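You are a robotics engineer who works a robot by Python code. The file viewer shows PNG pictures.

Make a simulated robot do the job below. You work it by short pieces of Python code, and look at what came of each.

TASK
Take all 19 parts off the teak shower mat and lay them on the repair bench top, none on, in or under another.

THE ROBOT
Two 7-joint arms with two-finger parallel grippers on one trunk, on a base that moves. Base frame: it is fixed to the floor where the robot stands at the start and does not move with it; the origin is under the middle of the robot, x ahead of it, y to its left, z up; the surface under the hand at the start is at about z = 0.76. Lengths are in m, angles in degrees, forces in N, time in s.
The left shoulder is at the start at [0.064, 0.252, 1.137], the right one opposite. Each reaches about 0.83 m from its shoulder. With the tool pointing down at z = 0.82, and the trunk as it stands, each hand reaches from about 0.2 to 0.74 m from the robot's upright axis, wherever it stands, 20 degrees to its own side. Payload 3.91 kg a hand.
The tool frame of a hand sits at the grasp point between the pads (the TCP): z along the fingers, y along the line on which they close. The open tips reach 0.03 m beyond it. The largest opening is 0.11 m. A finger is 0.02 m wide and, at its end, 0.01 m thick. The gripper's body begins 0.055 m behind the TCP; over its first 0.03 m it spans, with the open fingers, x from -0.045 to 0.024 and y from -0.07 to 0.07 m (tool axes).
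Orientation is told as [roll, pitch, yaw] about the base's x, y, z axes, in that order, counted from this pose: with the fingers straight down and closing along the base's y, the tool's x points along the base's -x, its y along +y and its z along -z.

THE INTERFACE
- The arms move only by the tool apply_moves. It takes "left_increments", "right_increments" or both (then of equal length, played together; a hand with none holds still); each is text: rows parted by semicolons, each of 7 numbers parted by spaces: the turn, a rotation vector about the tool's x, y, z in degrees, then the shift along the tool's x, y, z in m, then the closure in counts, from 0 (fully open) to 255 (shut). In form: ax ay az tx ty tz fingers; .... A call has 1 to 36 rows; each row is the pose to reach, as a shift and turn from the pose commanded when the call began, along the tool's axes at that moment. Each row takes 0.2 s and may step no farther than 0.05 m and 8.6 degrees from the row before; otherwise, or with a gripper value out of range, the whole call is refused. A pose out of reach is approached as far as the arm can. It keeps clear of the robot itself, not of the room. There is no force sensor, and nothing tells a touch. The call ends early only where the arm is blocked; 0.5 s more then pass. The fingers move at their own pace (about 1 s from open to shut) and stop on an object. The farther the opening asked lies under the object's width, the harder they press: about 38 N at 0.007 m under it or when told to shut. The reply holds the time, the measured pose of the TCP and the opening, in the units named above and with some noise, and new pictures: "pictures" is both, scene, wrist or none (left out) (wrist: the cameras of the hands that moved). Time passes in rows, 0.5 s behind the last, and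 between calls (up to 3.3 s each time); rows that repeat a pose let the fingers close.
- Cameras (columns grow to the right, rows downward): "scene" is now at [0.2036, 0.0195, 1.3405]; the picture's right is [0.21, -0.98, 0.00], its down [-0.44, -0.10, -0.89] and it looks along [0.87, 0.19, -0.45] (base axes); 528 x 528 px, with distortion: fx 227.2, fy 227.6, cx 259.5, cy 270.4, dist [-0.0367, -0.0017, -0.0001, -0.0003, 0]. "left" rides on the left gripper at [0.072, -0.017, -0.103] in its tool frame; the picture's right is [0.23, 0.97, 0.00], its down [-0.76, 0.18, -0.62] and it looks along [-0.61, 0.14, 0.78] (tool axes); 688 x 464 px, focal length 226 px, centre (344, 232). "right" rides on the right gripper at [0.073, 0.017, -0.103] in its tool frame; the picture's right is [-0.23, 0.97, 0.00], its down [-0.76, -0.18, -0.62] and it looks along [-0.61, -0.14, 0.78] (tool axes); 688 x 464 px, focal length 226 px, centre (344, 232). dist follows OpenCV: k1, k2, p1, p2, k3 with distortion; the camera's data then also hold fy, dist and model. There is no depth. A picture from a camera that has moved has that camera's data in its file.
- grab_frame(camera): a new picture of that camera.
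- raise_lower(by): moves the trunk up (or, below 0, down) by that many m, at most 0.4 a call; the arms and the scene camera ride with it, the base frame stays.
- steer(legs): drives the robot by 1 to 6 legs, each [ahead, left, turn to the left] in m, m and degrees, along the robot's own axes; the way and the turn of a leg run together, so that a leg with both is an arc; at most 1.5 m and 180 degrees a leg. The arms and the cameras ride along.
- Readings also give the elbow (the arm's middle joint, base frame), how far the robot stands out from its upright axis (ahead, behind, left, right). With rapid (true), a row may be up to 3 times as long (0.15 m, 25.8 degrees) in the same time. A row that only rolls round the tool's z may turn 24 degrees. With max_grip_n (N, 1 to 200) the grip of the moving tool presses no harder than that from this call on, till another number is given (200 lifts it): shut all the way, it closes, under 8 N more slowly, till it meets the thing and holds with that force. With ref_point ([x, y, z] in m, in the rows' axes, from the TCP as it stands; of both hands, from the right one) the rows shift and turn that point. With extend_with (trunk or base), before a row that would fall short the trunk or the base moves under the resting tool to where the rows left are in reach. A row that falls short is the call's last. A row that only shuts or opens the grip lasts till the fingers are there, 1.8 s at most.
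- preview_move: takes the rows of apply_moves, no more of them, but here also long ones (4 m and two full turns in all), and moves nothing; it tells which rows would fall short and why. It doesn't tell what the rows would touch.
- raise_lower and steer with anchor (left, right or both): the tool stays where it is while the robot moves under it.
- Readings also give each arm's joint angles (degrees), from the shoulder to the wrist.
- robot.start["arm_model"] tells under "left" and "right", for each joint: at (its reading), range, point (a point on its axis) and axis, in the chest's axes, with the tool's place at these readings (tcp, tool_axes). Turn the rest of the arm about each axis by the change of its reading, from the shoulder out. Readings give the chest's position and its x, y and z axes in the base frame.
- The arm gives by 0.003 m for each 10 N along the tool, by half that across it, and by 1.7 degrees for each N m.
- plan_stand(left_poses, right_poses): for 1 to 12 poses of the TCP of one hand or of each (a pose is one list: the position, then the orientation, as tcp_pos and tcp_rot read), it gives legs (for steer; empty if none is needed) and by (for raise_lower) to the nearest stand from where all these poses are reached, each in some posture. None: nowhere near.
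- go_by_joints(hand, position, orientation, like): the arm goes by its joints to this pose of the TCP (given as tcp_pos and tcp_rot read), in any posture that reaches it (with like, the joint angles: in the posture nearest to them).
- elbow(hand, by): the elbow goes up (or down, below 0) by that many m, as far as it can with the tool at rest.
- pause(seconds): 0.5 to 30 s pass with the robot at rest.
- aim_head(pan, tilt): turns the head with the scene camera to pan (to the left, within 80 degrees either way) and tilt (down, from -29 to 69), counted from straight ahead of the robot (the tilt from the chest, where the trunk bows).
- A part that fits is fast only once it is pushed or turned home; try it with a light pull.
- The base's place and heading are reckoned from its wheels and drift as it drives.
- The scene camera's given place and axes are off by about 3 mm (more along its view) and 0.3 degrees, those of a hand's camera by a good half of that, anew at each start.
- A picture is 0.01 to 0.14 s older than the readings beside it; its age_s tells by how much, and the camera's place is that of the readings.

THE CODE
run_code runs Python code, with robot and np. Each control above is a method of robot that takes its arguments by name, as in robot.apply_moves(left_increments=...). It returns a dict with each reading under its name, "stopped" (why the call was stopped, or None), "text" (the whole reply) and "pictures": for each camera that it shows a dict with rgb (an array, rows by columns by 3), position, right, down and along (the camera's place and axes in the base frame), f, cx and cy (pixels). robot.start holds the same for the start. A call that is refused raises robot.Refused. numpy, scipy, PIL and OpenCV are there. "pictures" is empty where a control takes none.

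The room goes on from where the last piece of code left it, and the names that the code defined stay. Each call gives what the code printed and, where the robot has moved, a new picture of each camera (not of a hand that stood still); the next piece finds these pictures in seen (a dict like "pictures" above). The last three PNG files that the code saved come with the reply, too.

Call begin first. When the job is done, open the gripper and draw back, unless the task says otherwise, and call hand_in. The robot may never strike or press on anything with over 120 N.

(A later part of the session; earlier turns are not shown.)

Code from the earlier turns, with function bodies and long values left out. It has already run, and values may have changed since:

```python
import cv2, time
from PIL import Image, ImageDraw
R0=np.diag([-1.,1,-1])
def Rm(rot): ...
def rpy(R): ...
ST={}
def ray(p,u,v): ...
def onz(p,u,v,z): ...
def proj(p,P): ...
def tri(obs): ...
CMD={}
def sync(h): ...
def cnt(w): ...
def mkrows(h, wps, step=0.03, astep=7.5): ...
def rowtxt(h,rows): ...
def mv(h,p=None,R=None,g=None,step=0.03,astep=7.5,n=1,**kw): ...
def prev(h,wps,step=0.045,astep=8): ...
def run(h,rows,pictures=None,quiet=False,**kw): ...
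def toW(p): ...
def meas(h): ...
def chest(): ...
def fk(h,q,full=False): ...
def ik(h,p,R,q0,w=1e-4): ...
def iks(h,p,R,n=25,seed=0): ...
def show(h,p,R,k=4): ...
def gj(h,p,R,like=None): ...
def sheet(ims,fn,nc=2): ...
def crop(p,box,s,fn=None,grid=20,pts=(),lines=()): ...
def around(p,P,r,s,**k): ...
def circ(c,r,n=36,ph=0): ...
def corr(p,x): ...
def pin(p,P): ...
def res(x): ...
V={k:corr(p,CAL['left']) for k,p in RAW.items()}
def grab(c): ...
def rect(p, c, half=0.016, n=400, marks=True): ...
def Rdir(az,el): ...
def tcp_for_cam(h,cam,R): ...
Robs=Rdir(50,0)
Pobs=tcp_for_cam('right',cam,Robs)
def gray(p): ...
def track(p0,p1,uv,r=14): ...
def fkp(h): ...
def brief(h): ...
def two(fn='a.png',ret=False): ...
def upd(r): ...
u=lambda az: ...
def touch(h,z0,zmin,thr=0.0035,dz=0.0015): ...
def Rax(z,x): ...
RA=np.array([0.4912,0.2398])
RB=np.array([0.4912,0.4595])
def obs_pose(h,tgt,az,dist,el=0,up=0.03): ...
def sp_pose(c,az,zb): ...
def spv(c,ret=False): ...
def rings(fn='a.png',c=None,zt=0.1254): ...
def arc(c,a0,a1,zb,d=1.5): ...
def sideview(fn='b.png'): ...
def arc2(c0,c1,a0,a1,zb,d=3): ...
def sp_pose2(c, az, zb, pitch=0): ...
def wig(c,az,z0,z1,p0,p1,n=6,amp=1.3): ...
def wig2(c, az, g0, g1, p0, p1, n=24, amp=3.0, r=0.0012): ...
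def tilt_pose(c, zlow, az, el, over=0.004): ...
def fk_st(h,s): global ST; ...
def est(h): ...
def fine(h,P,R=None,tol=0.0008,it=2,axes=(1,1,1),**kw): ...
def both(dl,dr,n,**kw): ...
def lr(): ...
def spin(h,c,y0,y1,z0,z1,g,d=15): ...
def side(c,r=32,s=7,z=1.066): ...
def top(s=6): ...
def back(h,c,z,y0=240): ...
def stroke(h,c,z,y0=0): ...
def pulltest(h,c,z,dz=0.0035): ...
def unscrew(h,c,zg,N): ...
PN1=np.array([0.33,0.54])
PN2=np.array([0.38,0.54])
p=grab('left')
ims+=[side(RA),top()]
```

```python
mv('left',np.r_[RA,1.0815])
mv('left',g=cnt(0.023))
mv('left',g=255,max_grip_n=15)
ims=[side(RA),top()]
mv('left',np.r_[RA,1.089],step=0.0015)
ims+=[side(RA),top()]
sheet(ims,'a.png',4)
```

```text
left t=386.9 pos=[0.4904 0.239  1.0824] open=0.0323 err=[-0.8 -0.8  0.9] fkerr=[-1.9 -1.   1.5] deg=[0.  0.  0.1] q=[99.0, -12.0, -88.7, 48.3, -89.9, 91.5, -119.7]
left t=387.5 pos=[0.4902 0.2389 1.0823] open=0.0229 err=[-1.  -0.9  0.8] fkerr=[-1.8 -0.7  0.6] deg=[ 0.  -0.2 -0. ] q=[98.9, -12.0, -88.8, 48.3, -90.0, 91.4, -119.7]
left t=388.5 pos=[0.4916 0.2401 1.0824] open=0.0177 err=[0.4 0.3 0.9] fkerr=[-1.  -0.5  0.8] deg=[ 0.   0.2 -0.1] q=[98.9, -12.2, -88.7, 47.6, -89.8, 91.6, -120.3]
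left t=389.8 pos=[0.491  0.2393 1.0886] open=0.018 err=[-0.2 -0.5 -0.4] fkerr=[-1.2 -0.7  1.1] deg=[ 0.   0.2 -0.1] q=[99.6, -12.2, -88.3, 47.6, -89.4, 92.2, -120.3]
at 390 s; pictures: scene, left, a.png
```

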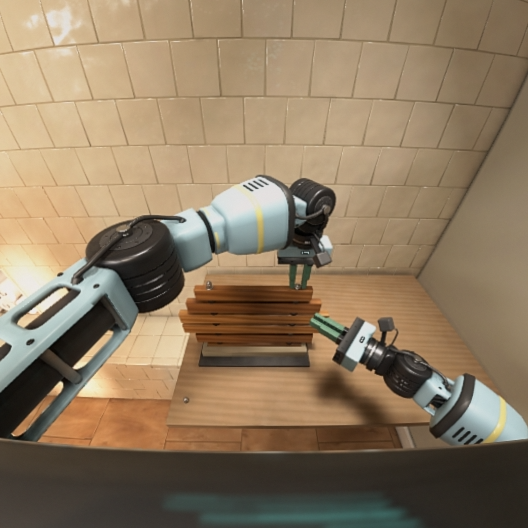

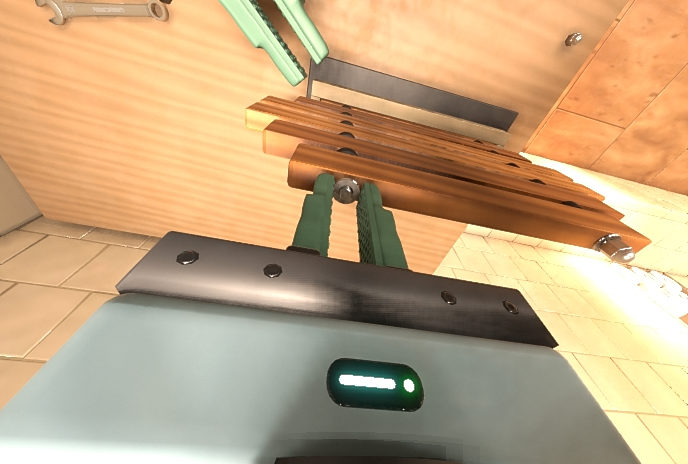

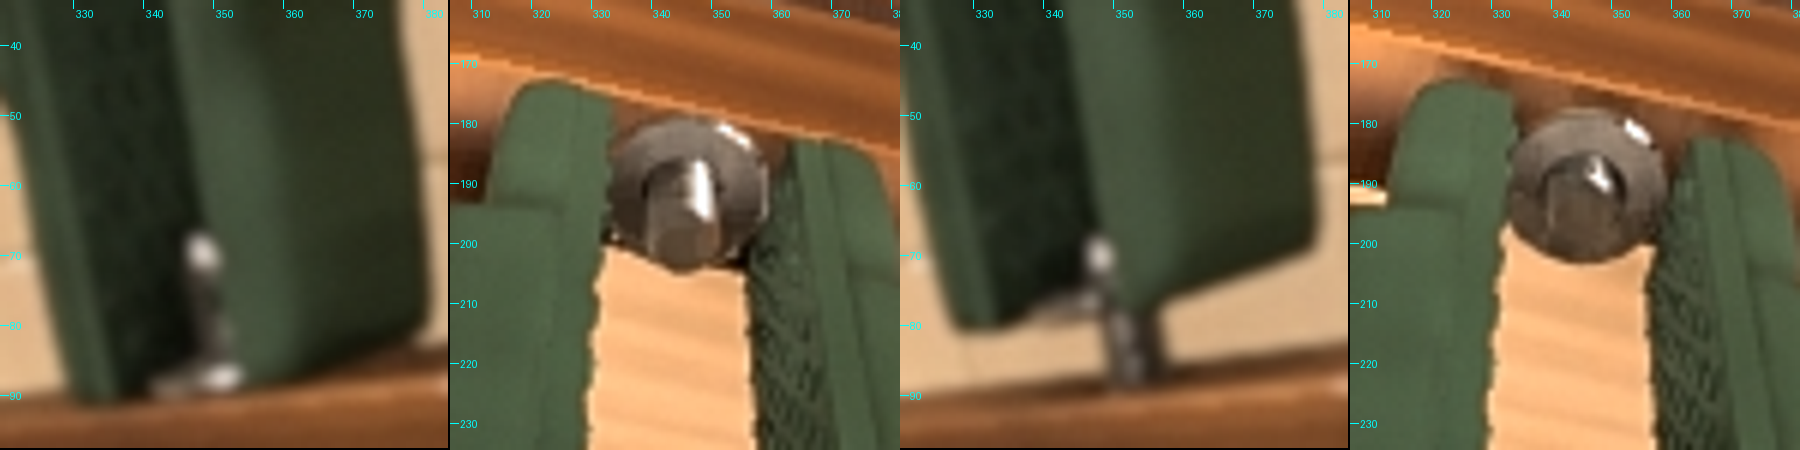

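```python
PW1=np.array([0.33,0.495]);PW2=np.array([0.38,0.495])
mv('left',np.r_[RA,1.102],step=0.0015)
ims=[top()]; print(ST['left_opening'])
assert 0.016<ST['left_opening']<0.02
def place_top(c,zc=0.79,opening=0.03):
    mv('left',np.r_[CMD['left'][0][:2],1.125],step=0.012,quiet=True)
    mv('left',np.r_[c[0]+0.02,c[1]-0.02,1.115],Rm([0,0,0]),step=0.02,quiet=True)
    mv('left',np.r_[c,0.83],step=0.02,quiet=True)
    mv('left',np.r_[c,zc+0.007],step=0.008)
    touch('left',zc+0.003,zc-0.006,thr=0.0015)
    ims=[top()]
    mv('left',g=cnt(opening)); 
    mv('left',np.r_[c,0.85],step=0.012); ims.append(crop(grab('left'),(290,120,402,232),4))
    return ims
ims+=place_top(PW1); sheet(ims,'a.png',3)
```

```text
left t=391.9 pos=[0.4909 0.2411 1.1029] open=0.018 err=[-0.3  1.3  0.9] fkerr=[-1.3 -0.5  0.1] deg=[ 0.   0.2 -0.1] q=[100.7, -12.3, -87.7, 47.3, -88.8, 93.2, -120.4]
0.018
left t=400.8 pos=[0.3297 0.4941 0.797 ] open=0.018 err=[-0.3 -0.9 -0. ] fkerr=[-1.1 -0.2 -0.8] deg=[ 0.   0.3 -0.1] q=[71.0, 35.6, -105.1, 103.9, -120.8, 67.4, -102.6]
[[0.793  0.7915 0.79   0.7885 0.787 ]
 [0.7916 0.7928 0.7897 0.7894 0.7894]
 [0.7912 0.7908 0.7894 0.7892 0.7899]]
left t=404.1 pos=[0.3297 0.4932 0.7901] open=0.0293 err=[-0.3 -1.8  3.1] fkerr=[ 1.2 -1.6  3. ] deg=[-0.1  0.1 -0.2] q=[70.3, 35.1, -105.2, 102.6, -121.3, 66.6, -102.9]
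left t=405.6 pos=[0.3292 0.4949 0.8501] open=0.0299 err=[-0.8 -0.1  0.1] fkerr=[ 0.  -0.1 -0.1] deg=[0. 0. 0.] q=[75.5, 38.4, -102.7, 111.2, -117.1, 72.7, -101.1]
at 406 s; pictures: scene, left, a.png
```

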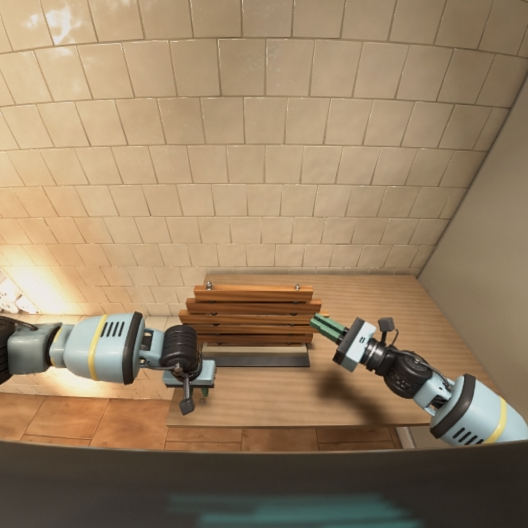

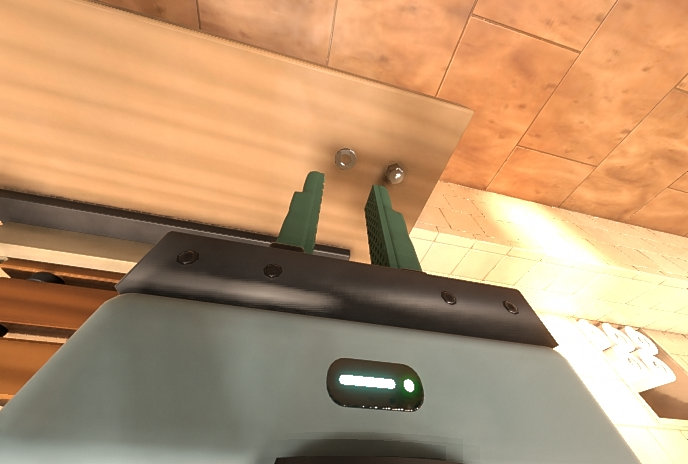

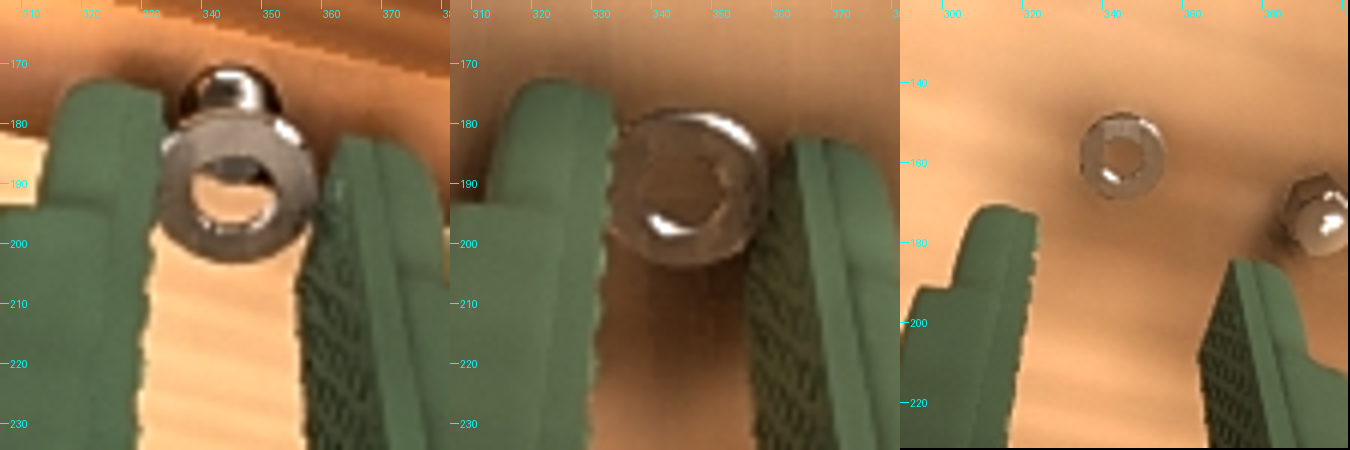

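```python
mv('left',np.r_[PW1,1.14],g=cnt(0.03),max_grip_n=200)
mv('left',np.r_[RB,1.13])
mv('right',Pobs+[-0.004,0.2197,0],Robs,step=0.02)
mv('left',np.r_[RB,1.105],step=0.012)
p=grab('left'); ims=[rect(p,np.r_[RB,1.0555])]
zg=1.0872
mv('left',np.r_[RB,zg],step=0.005)
ims+=[side(RB),top()]
sheet(ims,'a.png',3)
```

```text
left t=408.1 pos=[0.3272 0.4952 1.1406] open=0.0299 err=[-2.8  0.2  0.6] fkerr=[-0.7 -0.3 -0.3] deg=[-0.1  0.  -0.1] q=[104.2, 42.4, -83.1, 123.5, -79.9, 96.6, -98.1]
left t=409.7 pos=[0.4914 0.4614 1.1311] open=0.0299 err=[0.2 1.9 1.1] fkerr=[ 0.5  1.2 -0.5] deg=[ 0.   0.3 -0. ] q=[102.4, 25.1, -86.0, 83.0, -86.4, 96.6, -121.9]
right t=412.4 pos=[0.4136 0.3993 1.002 ] open=0.01 err=[1.9 1.4 0.7] fkerr=[2.1 0.3 1.2] deg=[-0.2 -0.1  0. ] q=[36.9, 24.0, -65.4, 107.9, -31.1, -18.8, -114.0]
left t=413.3 pos=[0.492  0.4605 1.1037] open=0.0299 err=[ 0.8  1.  -1.3] fkerr=[ 1.6  1.8 -0.4] deg=[ 0.   0.  -0.2] q=[100.4, 25.5, -87.0, 83.8, -88.3, 94.3, -121.6]
left t=414.4 pos=[0.491  0.4594 1.0867] open=0.0299 err=[-0.2 -0.1 -0.5] fkerr=[ 1.6  0.4 -0.4] deg=[ 0.   0.  -0.2] q=[98.8, 25.4, -87.7, 83.9, -89.5, 92.8, -121.5]
at 414 s; pictures: scene, right, left, a.png
```

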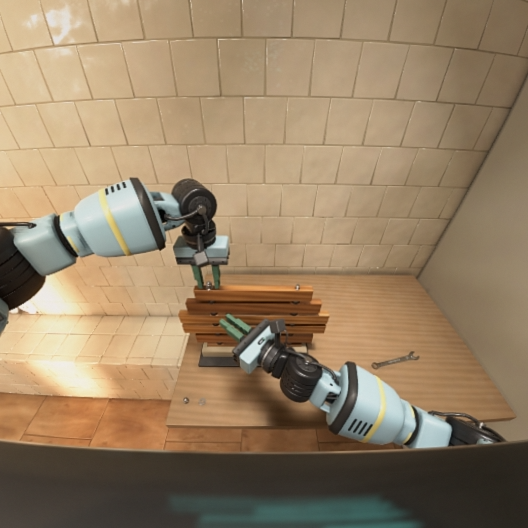

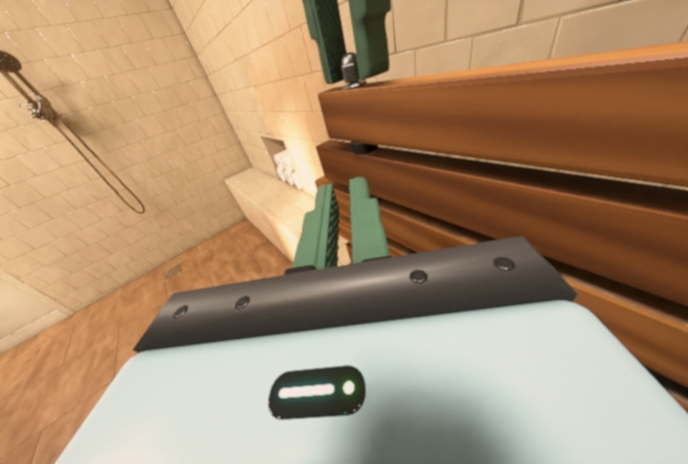

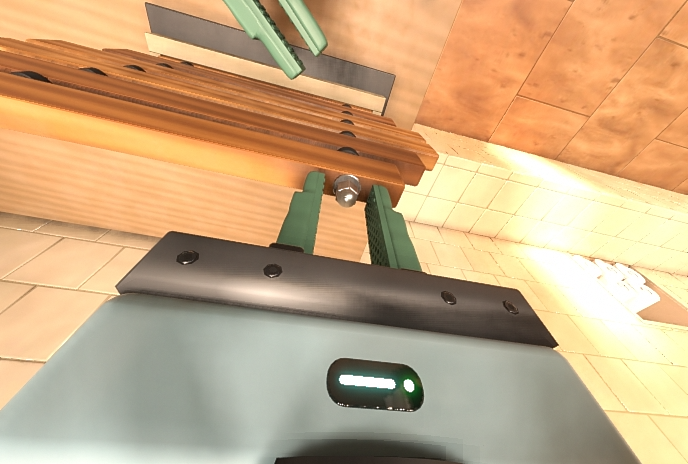

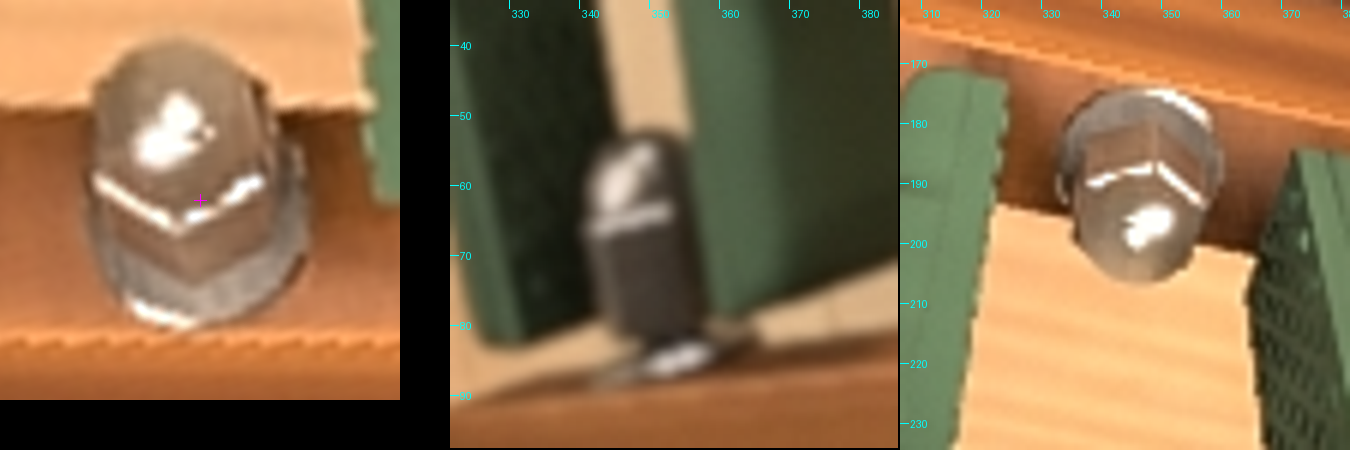

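```python
cB=RB+[-0.0005,0]
mv('left',np.r_[cB,zg],g=255)
run('left',spin('left',cB,0,30,zg,zg,255,5))
assert ST['left_opening']<0.0128
zg=stroke('left',cB,zg,30); ims0=[side(RB)]
back('left',cB,zg); zg=stroke('left',cB,zg); ims0.append(side(RB))
s,n,ims=pulltest('left',cB,zg)
if n>-2: zg,ims=unscrew('left',cB,zg,5)
sheet(ims0+ims,'a.png',4); print(zg)
```

```text
left t=415.2 pos=[0.4905 0.4603 1.0866] open=0.012 err=[-0.2  0.8 -0.6] fkerr=[ 1.2  0.3 -0.4] deg=[ 0.   0.  -0.2] q=[98.8, 25.5, -87.7, 84.2, -89.5, 92.8, -121.4]
left t=416.8 pos=[0.4901 0.4591 1.0882] open=0.012 err=[-0.6 -0.4  1. ] fkerr=[ 0.6  1.1 -0.2] deg=[ 0.1 -0.   0.2] q=[98.7, 25.7, -87.5, 84.6, -89.8, 92.9, -90.9]
left t=422.5 pos=[0.49   0.4592 1.088 ] open=0.012 err=[-0.7 -0.3  0.1] fkerr=[ 0.4 -0.5 -0.2] deg=[-0.1  0.2  0.3] q=[99.3, 25.5, -88.8, 84.2, -88.7, 92.0, 118.9]
left t=433.1 pos=[0.4907 0.4603 1.0896] open=0.0121 err=[-0.   0.8  0.8] fkerr=[ 1.2 -0.1 -0.5] deg=[-0.1 -0.2  0.3] q=[100.1, 25.7, -89.3, 84.6, -88.4, 91.6, 119.3]
pull: zerr -2.8 slat shift [ 0.9 -0.2] nut shift [ 0.6 -0.3]
left t=445.0 pos=[0.4906 0.4599 1.0896] open=0.0124 err=[-0.1  0.4  0. ] fkerr=[ 0.4  0.7 -0.5] deg=[ 0.  -0.1  0.2] q=[100.3, 25.7, -89.9, 84.5, -88.1, 91.3, 119.0]
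pull: zerr -4.0 slat shift [-1.4  0.4] nut shift [-1.5  0.2]
left t=456.7 pos=[0.4916 0.4593 1.0901] open=0.0125 err=[ 0.9 -0.2 -0.3] fkerr=[ 0.4 -0.1 -0.1] deg=[-0.1  0.2 -0.1] q=[100.1, 25.5, -89.6, 84.0, -87.8, 91.6, 118.4]
pull: zerr -3.9 slat shift [-1.1  0.3] nut shift [-0.4 -0.1]
left t=468.5 pos=[0.4903 0.4607 1.0923] open=0.0122 err=[-0.4  1.2  1. ] fkerr=[-0.5  0.3  0.5] deg=[-0.1  0.   0.2] q=[100.6, 25.6, -90.0, 84.2, -87.6, 91.5, 118.8]
pull: zerr -3.1 slat shift [-0.2  0.3] nut shift [-0.2  0.3]
left t=480.0 pos=[0.4916 0.4597 1.0918] open=0.0121 err=[ 0.9  0.2 -0.3] fkerr=[ 0.7  0.5 -1.3] deg=[-0.1  0.2  0.3] q=[100.1, 25.5, -89.1, 83.9, -88.0, 92.1, 118.6]
pull: zerr 0.1 slat shift [ 0.9 -0.4] nut shift [-1.1 -9.1]
free? 3
1.0920958333333328
at 481 s; pictures: scene, right, left, a.png
```

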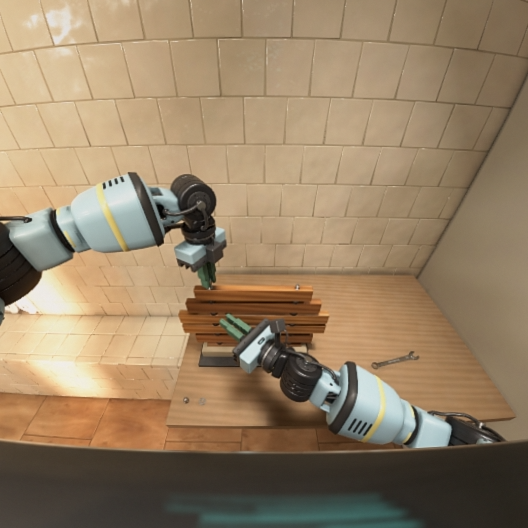

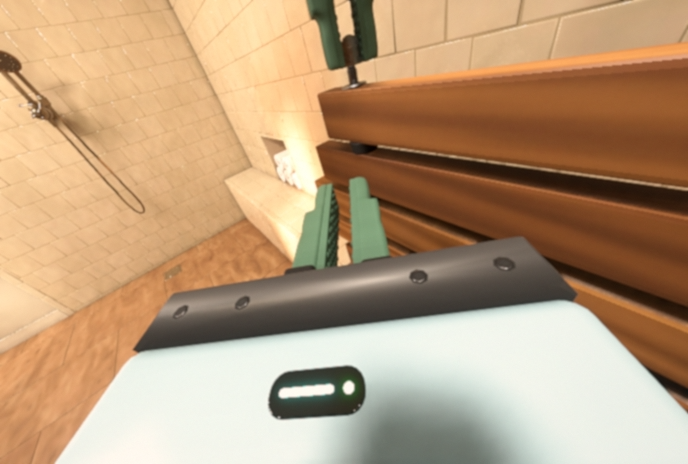

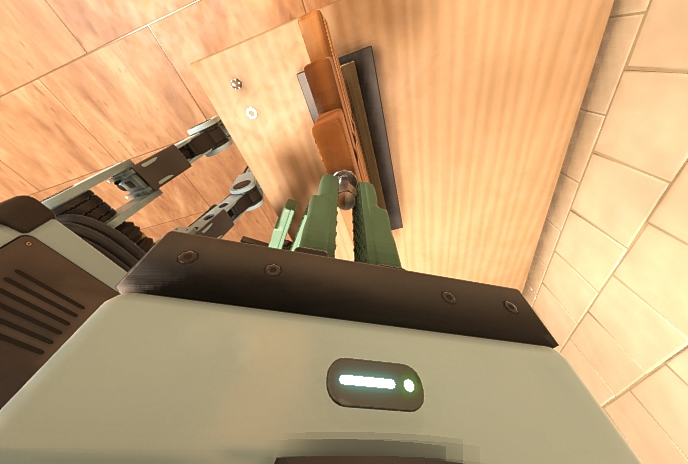

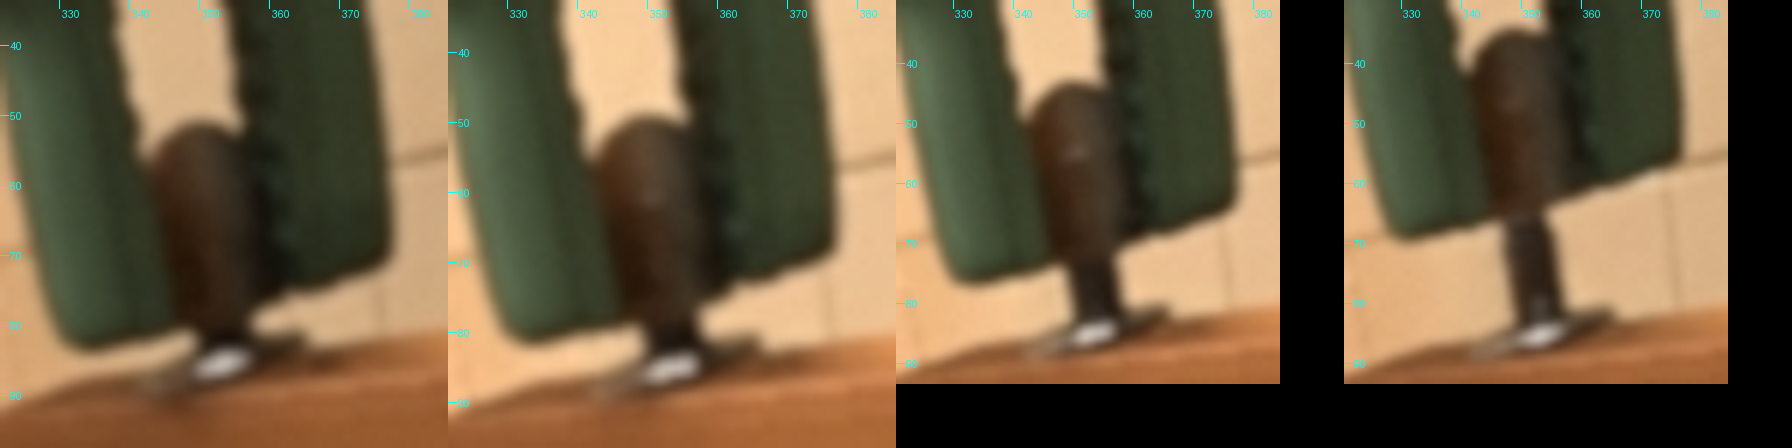

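```python
mv('left',np.r_[cB,1.107],step=0.003); ims=[side(RB,36,6,1.07)]
PobsB=CMD['right'][0].copy()
mv('right',PobsB+[-0.03,-0.10,0],step=0.02)
mv('left',np.r_[cB,1.13],Rm([0,0,120]),quiet=True)
mv('left',np.r_[cB,1.13],Rm([0,0,0]),quiet=True)
ims+=place_top(PN2)
mv('left',np.r_[PN2,1.13],g=cnt(0.032),quiet=True)
mv('left',np.r_[cB,1.13],quiet=True)
mv('right',PobsB,step=0.02)
mv('left',np.r_[cB,1.089],step=0.006)
o=touch('left',1.086,1.078,thr=0.0018)
ims+=[side(RB),top()]
sheet(ims,'a.png',3)
```

```text
left t=481.8 pos=[0.4912 0.4593 1.1076] open=0.0121 err=[ 0.5 -0.2  0.6] fkerr=[ 0.5  0.5 -0.2] deg=[-0.1  0.2 -0. ] q=[101.4, 25.5, -88.3, 83.8, -87.0, 93.4, 118.5]
right t=483.4 pos=[0.3823 0.2984 1.0007] open=0.01 err=[ 0.6  0.5 -0.6] fkerr=[ 0.   0.1 -0.8] deg=[-0.2 -0.1  0.1] q=[26.7, 40.0, -56.9, 119.3, -34.1, -11.6, -109.3]
left t=497.8 pos=[0.3798 0.5397 0.7952] open=0.0121 err=[-0.2 -0.3 -1.8] fkerr=[-0.8 -0.4 -1.9] deg=[-0.1  0.1  0.1] q=[69.1, 39.0, -98.9, 95.4, -116.6, 66.5, -116.1]
[[0.793  0.7915 0.79   0.7885 0.787 ]
 [0.7908 0.79   0.7903 0.7903 0.7903]
 [0.7914 0.7899 0.7898 0.7897 0.7902]]
left t=500.8 pos=[0.3808 0.5383 0.7897] open=0.0298 err=[ 0.8 -1.7  2.7] fkerr=[ 1.1 -2.7  3.5] deg=[-0.   0.1  0.2] q=[68.7, 38.3, -99.0, 94.2, -116.9, 66.0, -116.2]
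left t=502.4 pos=[0.3791 0.5415 0.8487] open=0.0302 err=[-0.9  1.5 -1.3] fkerr=[-0.6  0.4 -0.2] deg=[-0.   0.1  0.2] q=[74.6, 42.1, -98.2, 102.7, -113.1, 71.4, -114.1]
right t=507.9 pos=[0.4109 0.3985 1.0019] open=0.01 err=[-0.8  0.6  0.6] fkerr=[-0.6  1.2  1.3] deg=[-0.2 -0.1  0. ] q=[37.1, 24.1, -66.2, 107.8, -32.5, -19.2, -112.2]
left t=509.8 pos=[0.4917 0.4596 1.0894] open=0.0319 err=[1.  0.1 0.4] fkerr=[ 0.7 -0.7 -1.2] deg=[-0.1  0.2  0.2] q=[97.5, 25.2, -86.2, 83.7, -90.5, 93.7, -121.4]
[[1.086  1.0845 1.083  1.0815 1.08  ]
 [1.0835 1.0838 1.0826 1.0826 1.0824]
 [1.0845 1.084  1.0833 1.0833 1.0827]]
at 512 s; pictures: scene, left, a.png
```

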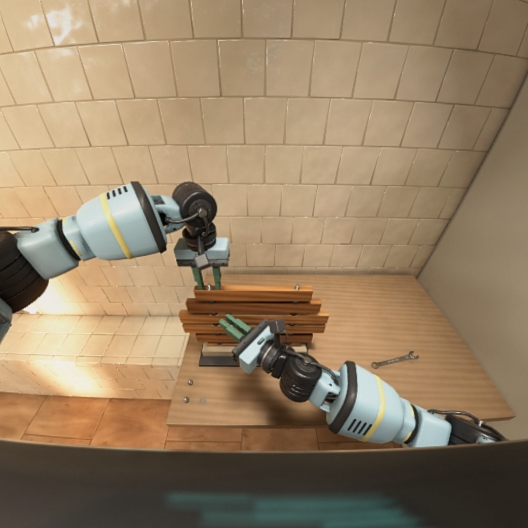

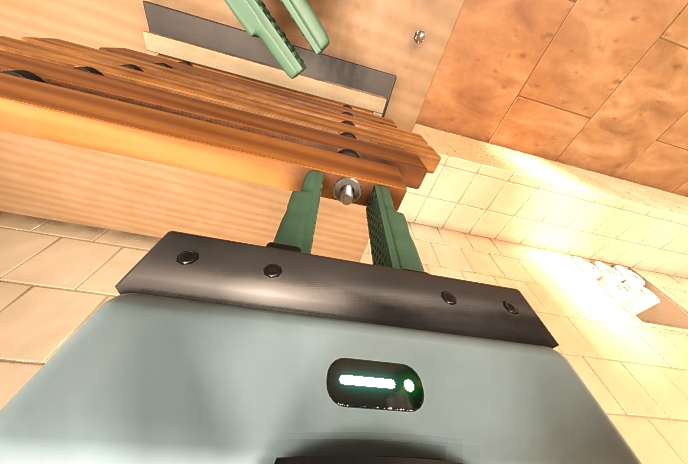

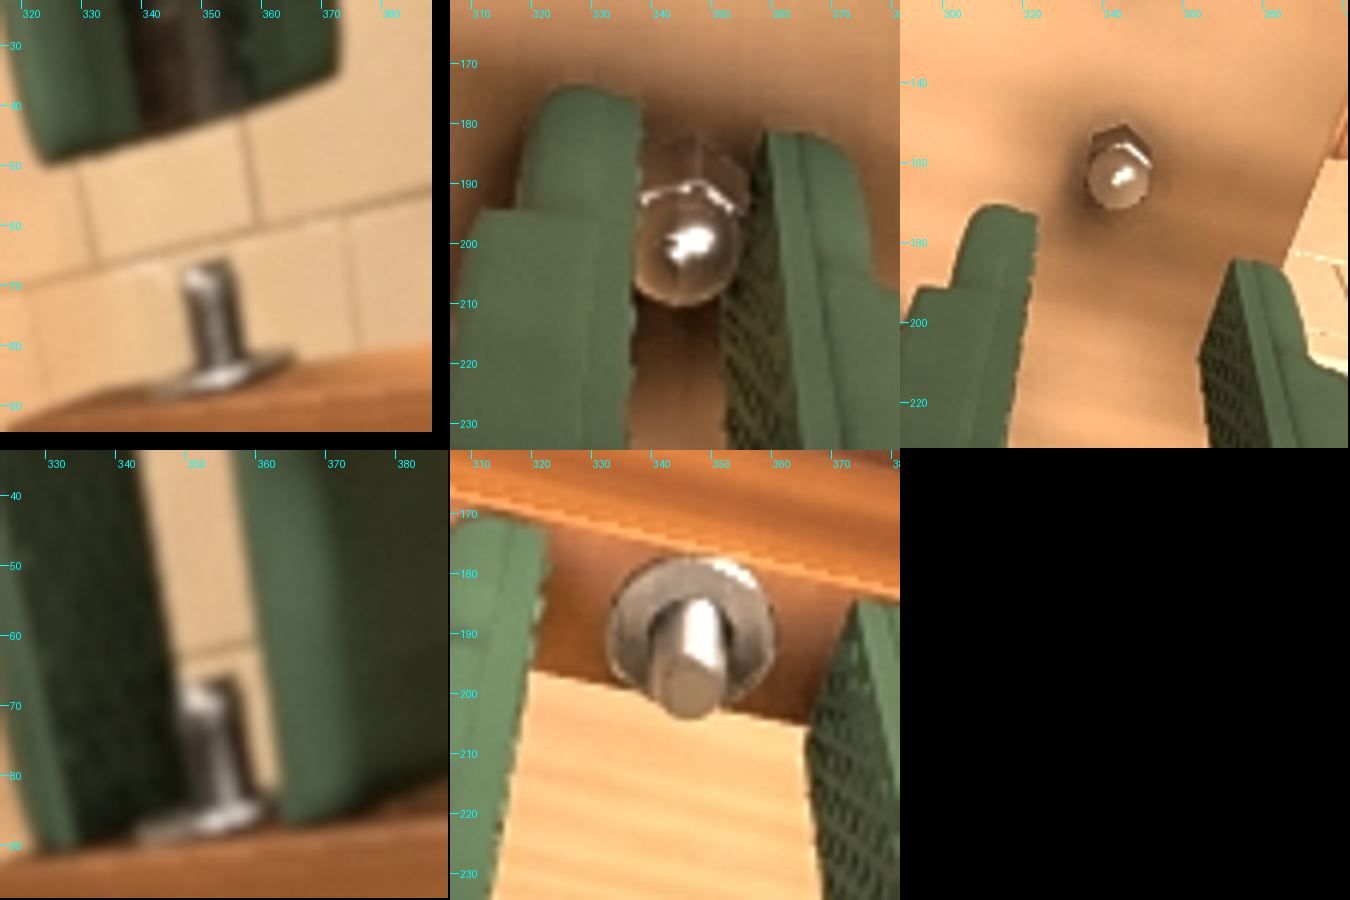

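```python
mv('left',np.r_[cB+[0,0.0005],1.0815])
mv('left',g=cnt(0.023))
mv('left',g=255,max_grip_n=15)
mv('left',np.r_[cB+[0,0.0005],1.102],step=0.0015)
ims=[side(RB),top()]; print(ST['left_opening'])
assert 0.016<ST['left_opening']<0.02
mv('right',PobsB+[-0.03,-0.2,0.0],step=0.025)
ims+=place_top(PW2); sheet(ims,'a.png',4)
mv('left',np.r_[PW2,1.12],max_grip_n=200)
```

```text
left t=512.4 pos=[0.491  0.4597 1.0824] open=0.0319 err=[ 0.3 -0.3  0.9] fkerr=[1.3 0.1 0.7] deg=[-0.1  0.1  0.2] q=[97.0, 25.5, -86.4, 84.0, -90.9, 93.1, -121.3]
left t=513.0 pos=[0.4914 0.4614 1.0832] open=0.023 err=[0.7 1.4 1.7] fkerr=[1.3 0.6 1.6] deg=[0.  0.  0.3] q=[97.1, 25.5, -86.4, 84.1, -91.0, 93.2, -121.2]
left t=513.8 pos=[0.4913 0.4614 1.0832] open=0.018 err=[0.6 1.4 1.7] fkerr=[1.1 0.6 1.6] deg=[ 0.  -0.1  0.3] q=[97.1, 25.6, -86.4, 84.3, -91.1, 93.1, -121.1]
left t=517.0 pos=[0.4904 0.46   1.1023] open=0.018 err=[-0.3 -0.   0.3] fkerr=[-0.2  0.8  0.2] deg=[ 0.  -0.1  0.3] q=[98.7, 25.6, -85.5, 84.4, -89.8, 94.9, -121.0]
0.018
right t=519.2 pos=[0.3815 0.198  0.9993] open=0.01 err=[-0.2  0.1 -2. ] fkerr=[-0.8  0.9 -1.6] deg=[-0.2 -0.1  0.2] q=[11.5, 49.2, -36.8, 120.1, -36.8, 4.4, -103.4]
left t=526.5 pos=[0.3799 0.4956 0.7961] open=0.018 err=[-0.1  0.6 -0.9] fkerr=[-0.4 -0.6  1.1] deg=[-0.   0.1  0.2] q=[70.4, 32.8, -100.2, 94.0, -116.7, 68.0, -111.3]
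[[0.793  0.7915 0.79   0.7885 0.787 ]
 [0.7927 0.7924 0.7896 0.7896 0.7896]
 [0.7936 0.7927 0.7903 0.7894 0.7891]]
left t=529.5 pos=[0.3805 0.496  0.7901] open=0.0294 err=[0.5 1.  3.1] fkerr=[-1.6  2.3  2.1] deg=[0.1 0.  0.2] q=[69.7, 32.5, -100.4, 92.8, -117.0, 67.2, -111.7]
left t=531.1 pos=[0.3803 0.4953 0.8502] open=0.0297 err=[0.3 0.3 0.2] fkerr=[-0.3  0.4  0.7] deg=[0.  0.  0.2] q=[75.8, 35.6, -99.5, 101.2, -113.0, 72.4, -109.1]
left t=533.4 pos=[0.3775 0.4961 1.1196] open=0.0297 err=[-2.5  1.1 -0.4] fkerr=[-1.5  0.8  0.5] deg=[0.  0.  0.2] q=[100.2, 40.1, -83.4, 113.9, -85.1, 96.6, -105.6]
at 533 s; pictures: scene, right, left, a.png
```

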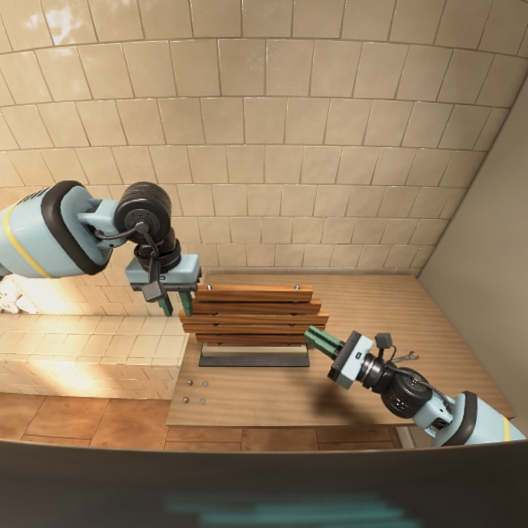

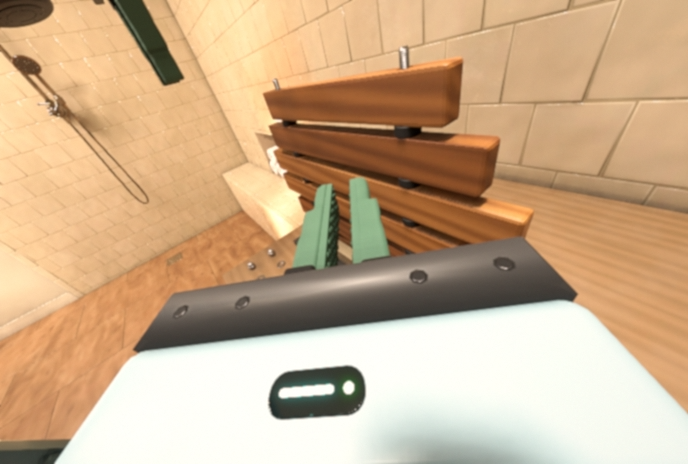

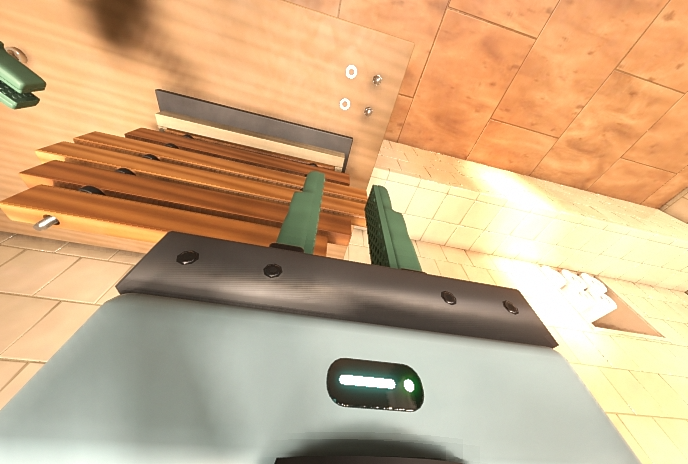

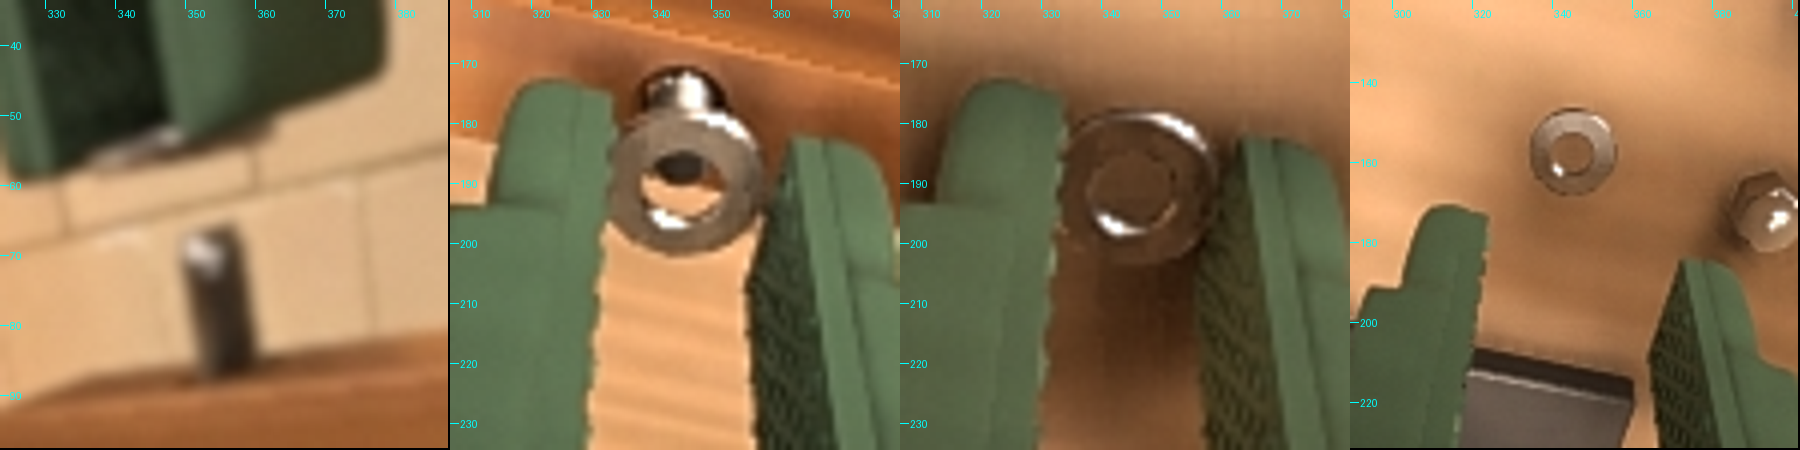

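```python
mv('left',[0.36,0.68,1.16])
gj('left',[0.34,0.62,1.06],Rdir(-30,20),like=[-10,75,-20,138,-28,-22,-90])
mv('right',[0.35,0.03,1.06],Rdir(30,15))
q,e=ik('right',np.array([0.40,0.03,1.15]),Rm([0,0,90]),[100,55,-80,105,-88,100,140]); print(q,e)
gj('right',[0.40,0.03,1.15],Rm([0,0,90]),like=q)
mv('left',[0.37,0.46,0.96],Rdir(-25,0),step=0.025)
V['front']=p=grab('left')
def recta(p,a,b0,b1,z0,z1,s=3000,fn=None):
    B,Z=np.meshgrid(np.arange(b1,b0,-1/s),np.arange(z1,z0,-1/s)); P=np.c_[np.full(B.size,a),B.ravel(),Z.ravel()]
    uv=(proj(p,P) if 'dist' in p else pin(p,P)).astype(np.float32)
    im=Image.fromarray(cv2.remap(p['rgb'],uv[:,0].reshape(B.shape),uv[:,1].reshape(B.shape),cv2.INTER_CUBIC)); d=ImageDraw.Draw(im)
    for z in np.arange(np.ceil(z0*100)/100,z1,0.01): y=(z1-z)*s; d.line([0,y,8,y],fill=(0,255,255)); d.text((10,y-5),'%.2f'%z,fill=(0,255,255))
    for b in np.arange(np.ceil(b0*50)/50,b1,0.02): x=(b1-b)*s; d.line([x,0,x,8],fill=(0,255,255)); d.text((x-10,9),'%.2f'%b,fill=(0,255,255))
    if fn: im.save(fn)
    return im
recta(p,0.4815,0.2,0.58,0.78,1.08,fn='a.png')
```

```text
left t=535.3 pos=[0.3594 0.6814 1.1588] open=0.0297 err=[-0.6  1.4 -1.2] fkerr=[-1.3 -0.6 -2.5] deg=[0.  0.  0.1] q=[102.1, 68.2, -78.7, 116.4, -81.5, 103.0, -130.6]
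None []
left t=539.7 pos=[0.3394 0.621  1.0579] open=0.0297 err=[-0.6  1.  -2.1] fkerr=[ 1.2  1.1 -2.4] deg=[0.2 0.1 0.1] q=[20.5, 96.0, -47.1, 143.9, -33.3, -25.6, -73.3]
right t=542.0 pos=[0.3482 0.031  1.0581] open=0.01 err=[-1.8  1.  -1.9] fkerr=[-2.3  1.8 -0.5] deg=[-0.1  0.2  0.1] q=[-47.5, 75.0, 27.2, 138.9, -15.4, -11.5, -100.6]
[101.8762  59.519  -78.2759 110.1321 -83.7059 102.745  141.4502] 4.6425735469881184e-08
None []
right t=548.1 pos=[0.4004 0.0287 1.1506] open=0.01 err=[ 0.4 -1.3  0.6] fkerr=[ 0.   0.6 -0.2] deg=[-0.1  0.3  0.1] q=[100.7, 59.2, -75.6, 110.3, -84.0, 104.3, 141.8]
left t=550.2 pos=[0.3691 0.4577 0.9589] open=0.0297 err=[-0.9 -2.3 -1.1] fkerr=[-1.1 -2.2 -1.3] deg=[ 0.1 -0.2 -0.2] q=[13.3, 42.7, -53.8, 123.3, -65.0, -35.1, -87.9]
at 550 s; pictures: scene, right, left, a.png
```

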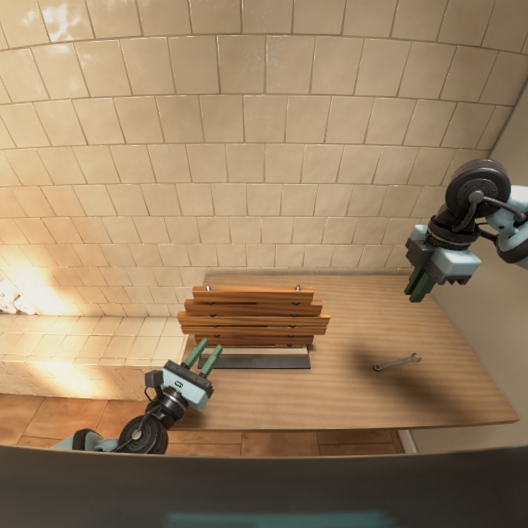

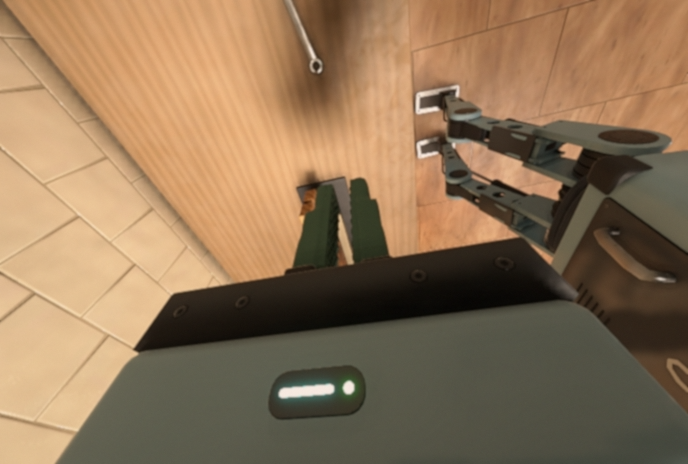

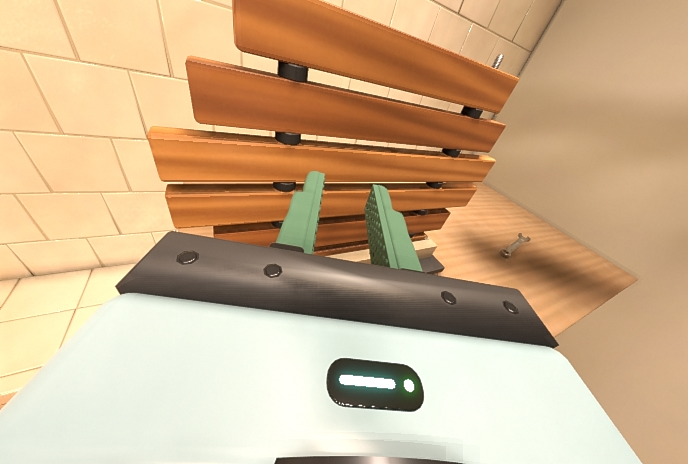

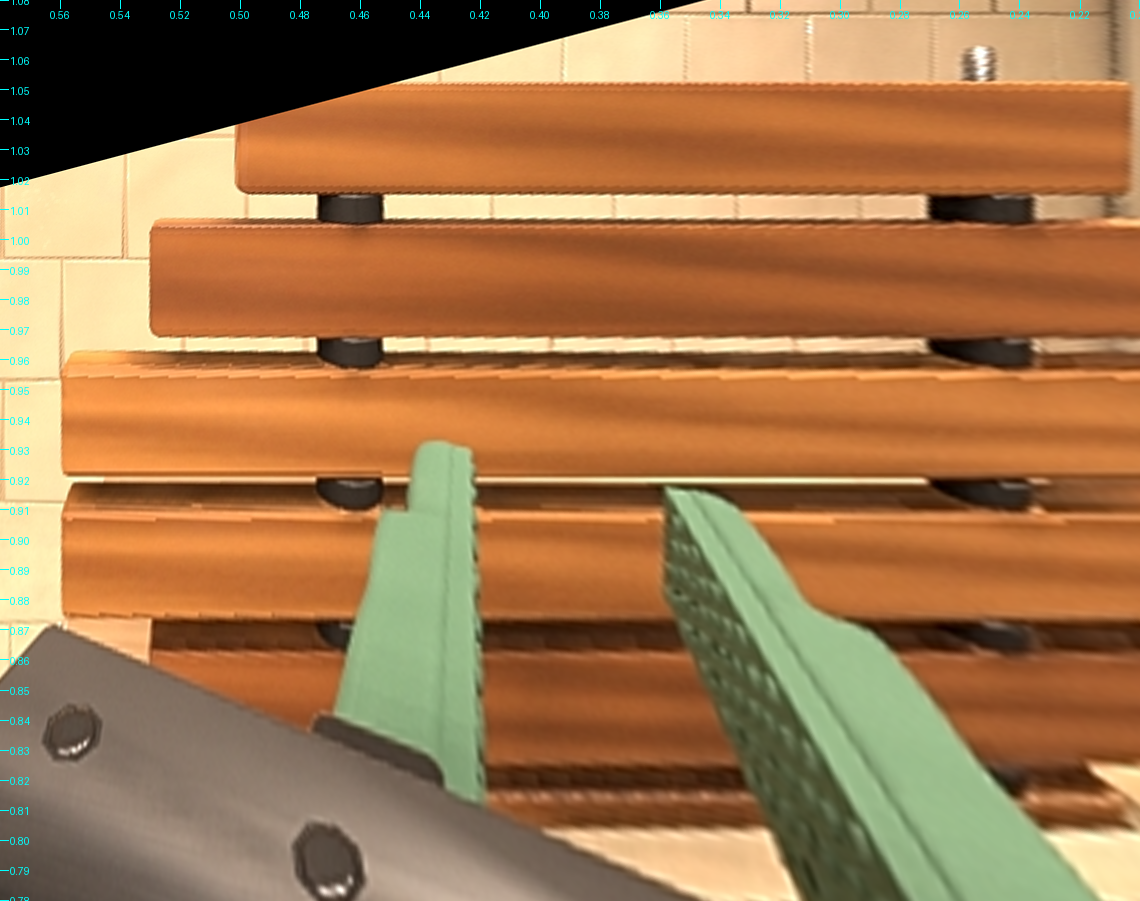

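```python
print(chest()[0],rpy(chest()[1]@R0),ST['trunk travel left (down, up)'])
TOPS=[1.0526-0.0476*i for i in range(6)]
PL_OBS=np.array([0.34,0.52,1.0]); RL_OBS=Rdir(-35,5)
mv('left',PL_OBS,RL_OBS)
RS=Rm([0,0,90])
mv('right',[0.4912,0.352,1.13],RS,cnt(0.045))
mv('right',[0.4912,0.352,1.095],step=0.012)
V['s1']=p=grab('right')
rect(p,np.array([0.4912,0.352,1.0526]),0.06,720).save('a.png')
```

```text
[-0.0214  0.3383  1.2544] [ 0.0015  9.5519 -0.016 ] [-0.504, 0.01]
left t=551.2 pos=[0.3408 0.5194 0.9985] open=0.0297 err=[ 0.8 -0.6 -1.5] fkerr=[ 0.9  0.5 -0.8] deg=[ 0.   0.1 -0.1] q=[11.1, 64.5, -47.7, 134.6, -57.9, -25.6, -79.4]
right t=554.1 pos=[0.4924 0.352  1.1284] open=0.0448 err=[ 1.2  0.  -1.6] fkerr=[ 1.3 -0.1 -1.7] deg=[-0.2  0.4  0.1] q=[102.4, 3.9, -81.9, 67.4, -90.4, 99.0, 153.6]
right t=555.0 pos=[0.4902 0.3515 1.0947] open=0.0448 err=[-1.  -0.5 -0.3] fkerr=[-1.1  0.8 -0.6] deg=[-0.   0.1  0.2] q=[99.4, 4.5, -83.5, 69.2, -92.3, 96.2, 154.4]
at 555 s; pictures: scene, right, left, a.png
```

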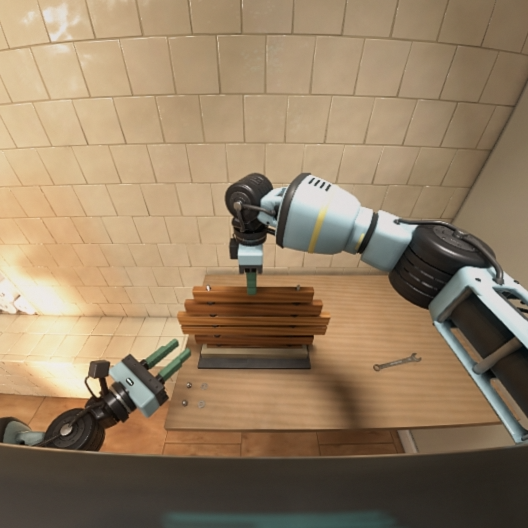

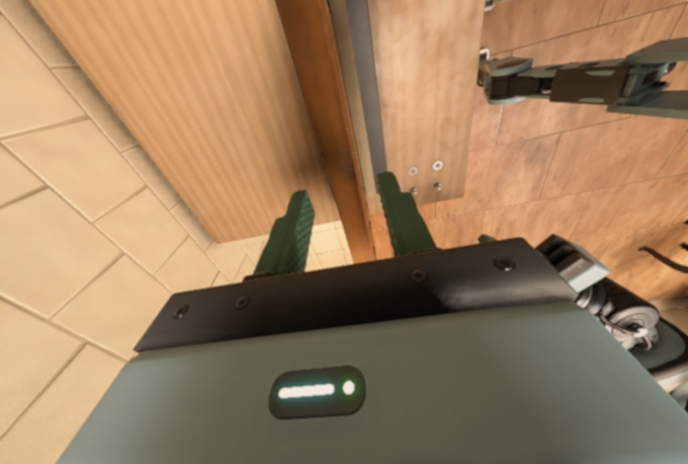

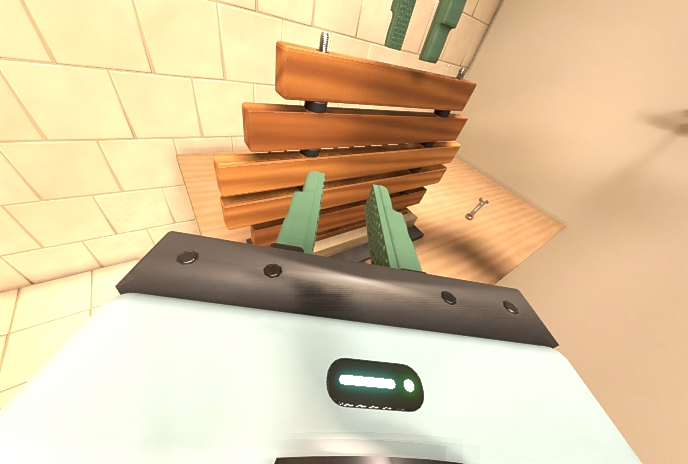

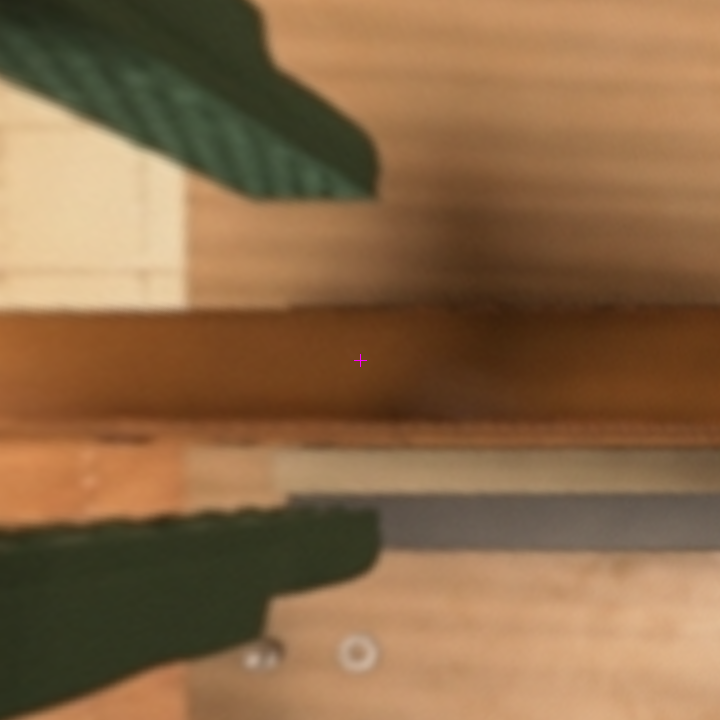

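```python
cS=np.array([0.4910,0.352])
mv('right',np.r_[cS,TOPS[0]-0.002],step=0.012)
mv('right',g=cnt(0.026)); mv('right',g=255,max_grip_n=200)
def front(s=3,box=(200,0,500,260)):
    V['l']=p=grab('left'); return crop(p,box,s)
ims=[front()]
mv('right',np.r_[cS,TOPS[0]+0.006],step=0.002)
ims+=[front()]
sheet(ims,'a.png')
```

```text
right t=556.3 pos=[0.4909 0.3498 1.0513] open=0.0448 err=[-0.1 -2.2  0.7] fkerr=[-0.3 -1.1  0.5] deg=[-0.   0.1  0.2] q=[95.7, 5.0, -85.7, 69.7, -94.9, 92.5, 154.2]
right t=556.8 pos=[0.4908 0.35   1.0509] open=0.026 err=[-0.2 -2.   0.3] fkerr=[-0.3 -1.1  0.4] deg=[-0.   0.1  0.2] q=[95.7, 5.0, -85.7, 69.7, -94.9, 92.5, 154.2]
right t=557.4 pos=[0.4907 0.3502 1.0509] open=0.02 err=[-0.3 -1.8  0.3] fkerr=[-0.2 -1.   0.4] deg=[-0.   0.1  0.2] q=[95.7, 5.0, -85.7, 69.7, -94.9, 92.5, 154.2]
right t=558.5 pos=[0.4919 0.3506 1.0575] open=0.02 err=[ 0.9 -1.4 -1.1] fkerr=[ 1.3 -0.8 -1.1] deg=[-0.   0.1  0.2] q=[96.3, 4.7, -85.4, 69.1, -94.5, 93.1, 154.0]
at 559 s; pictures: scene, right, a.png
```

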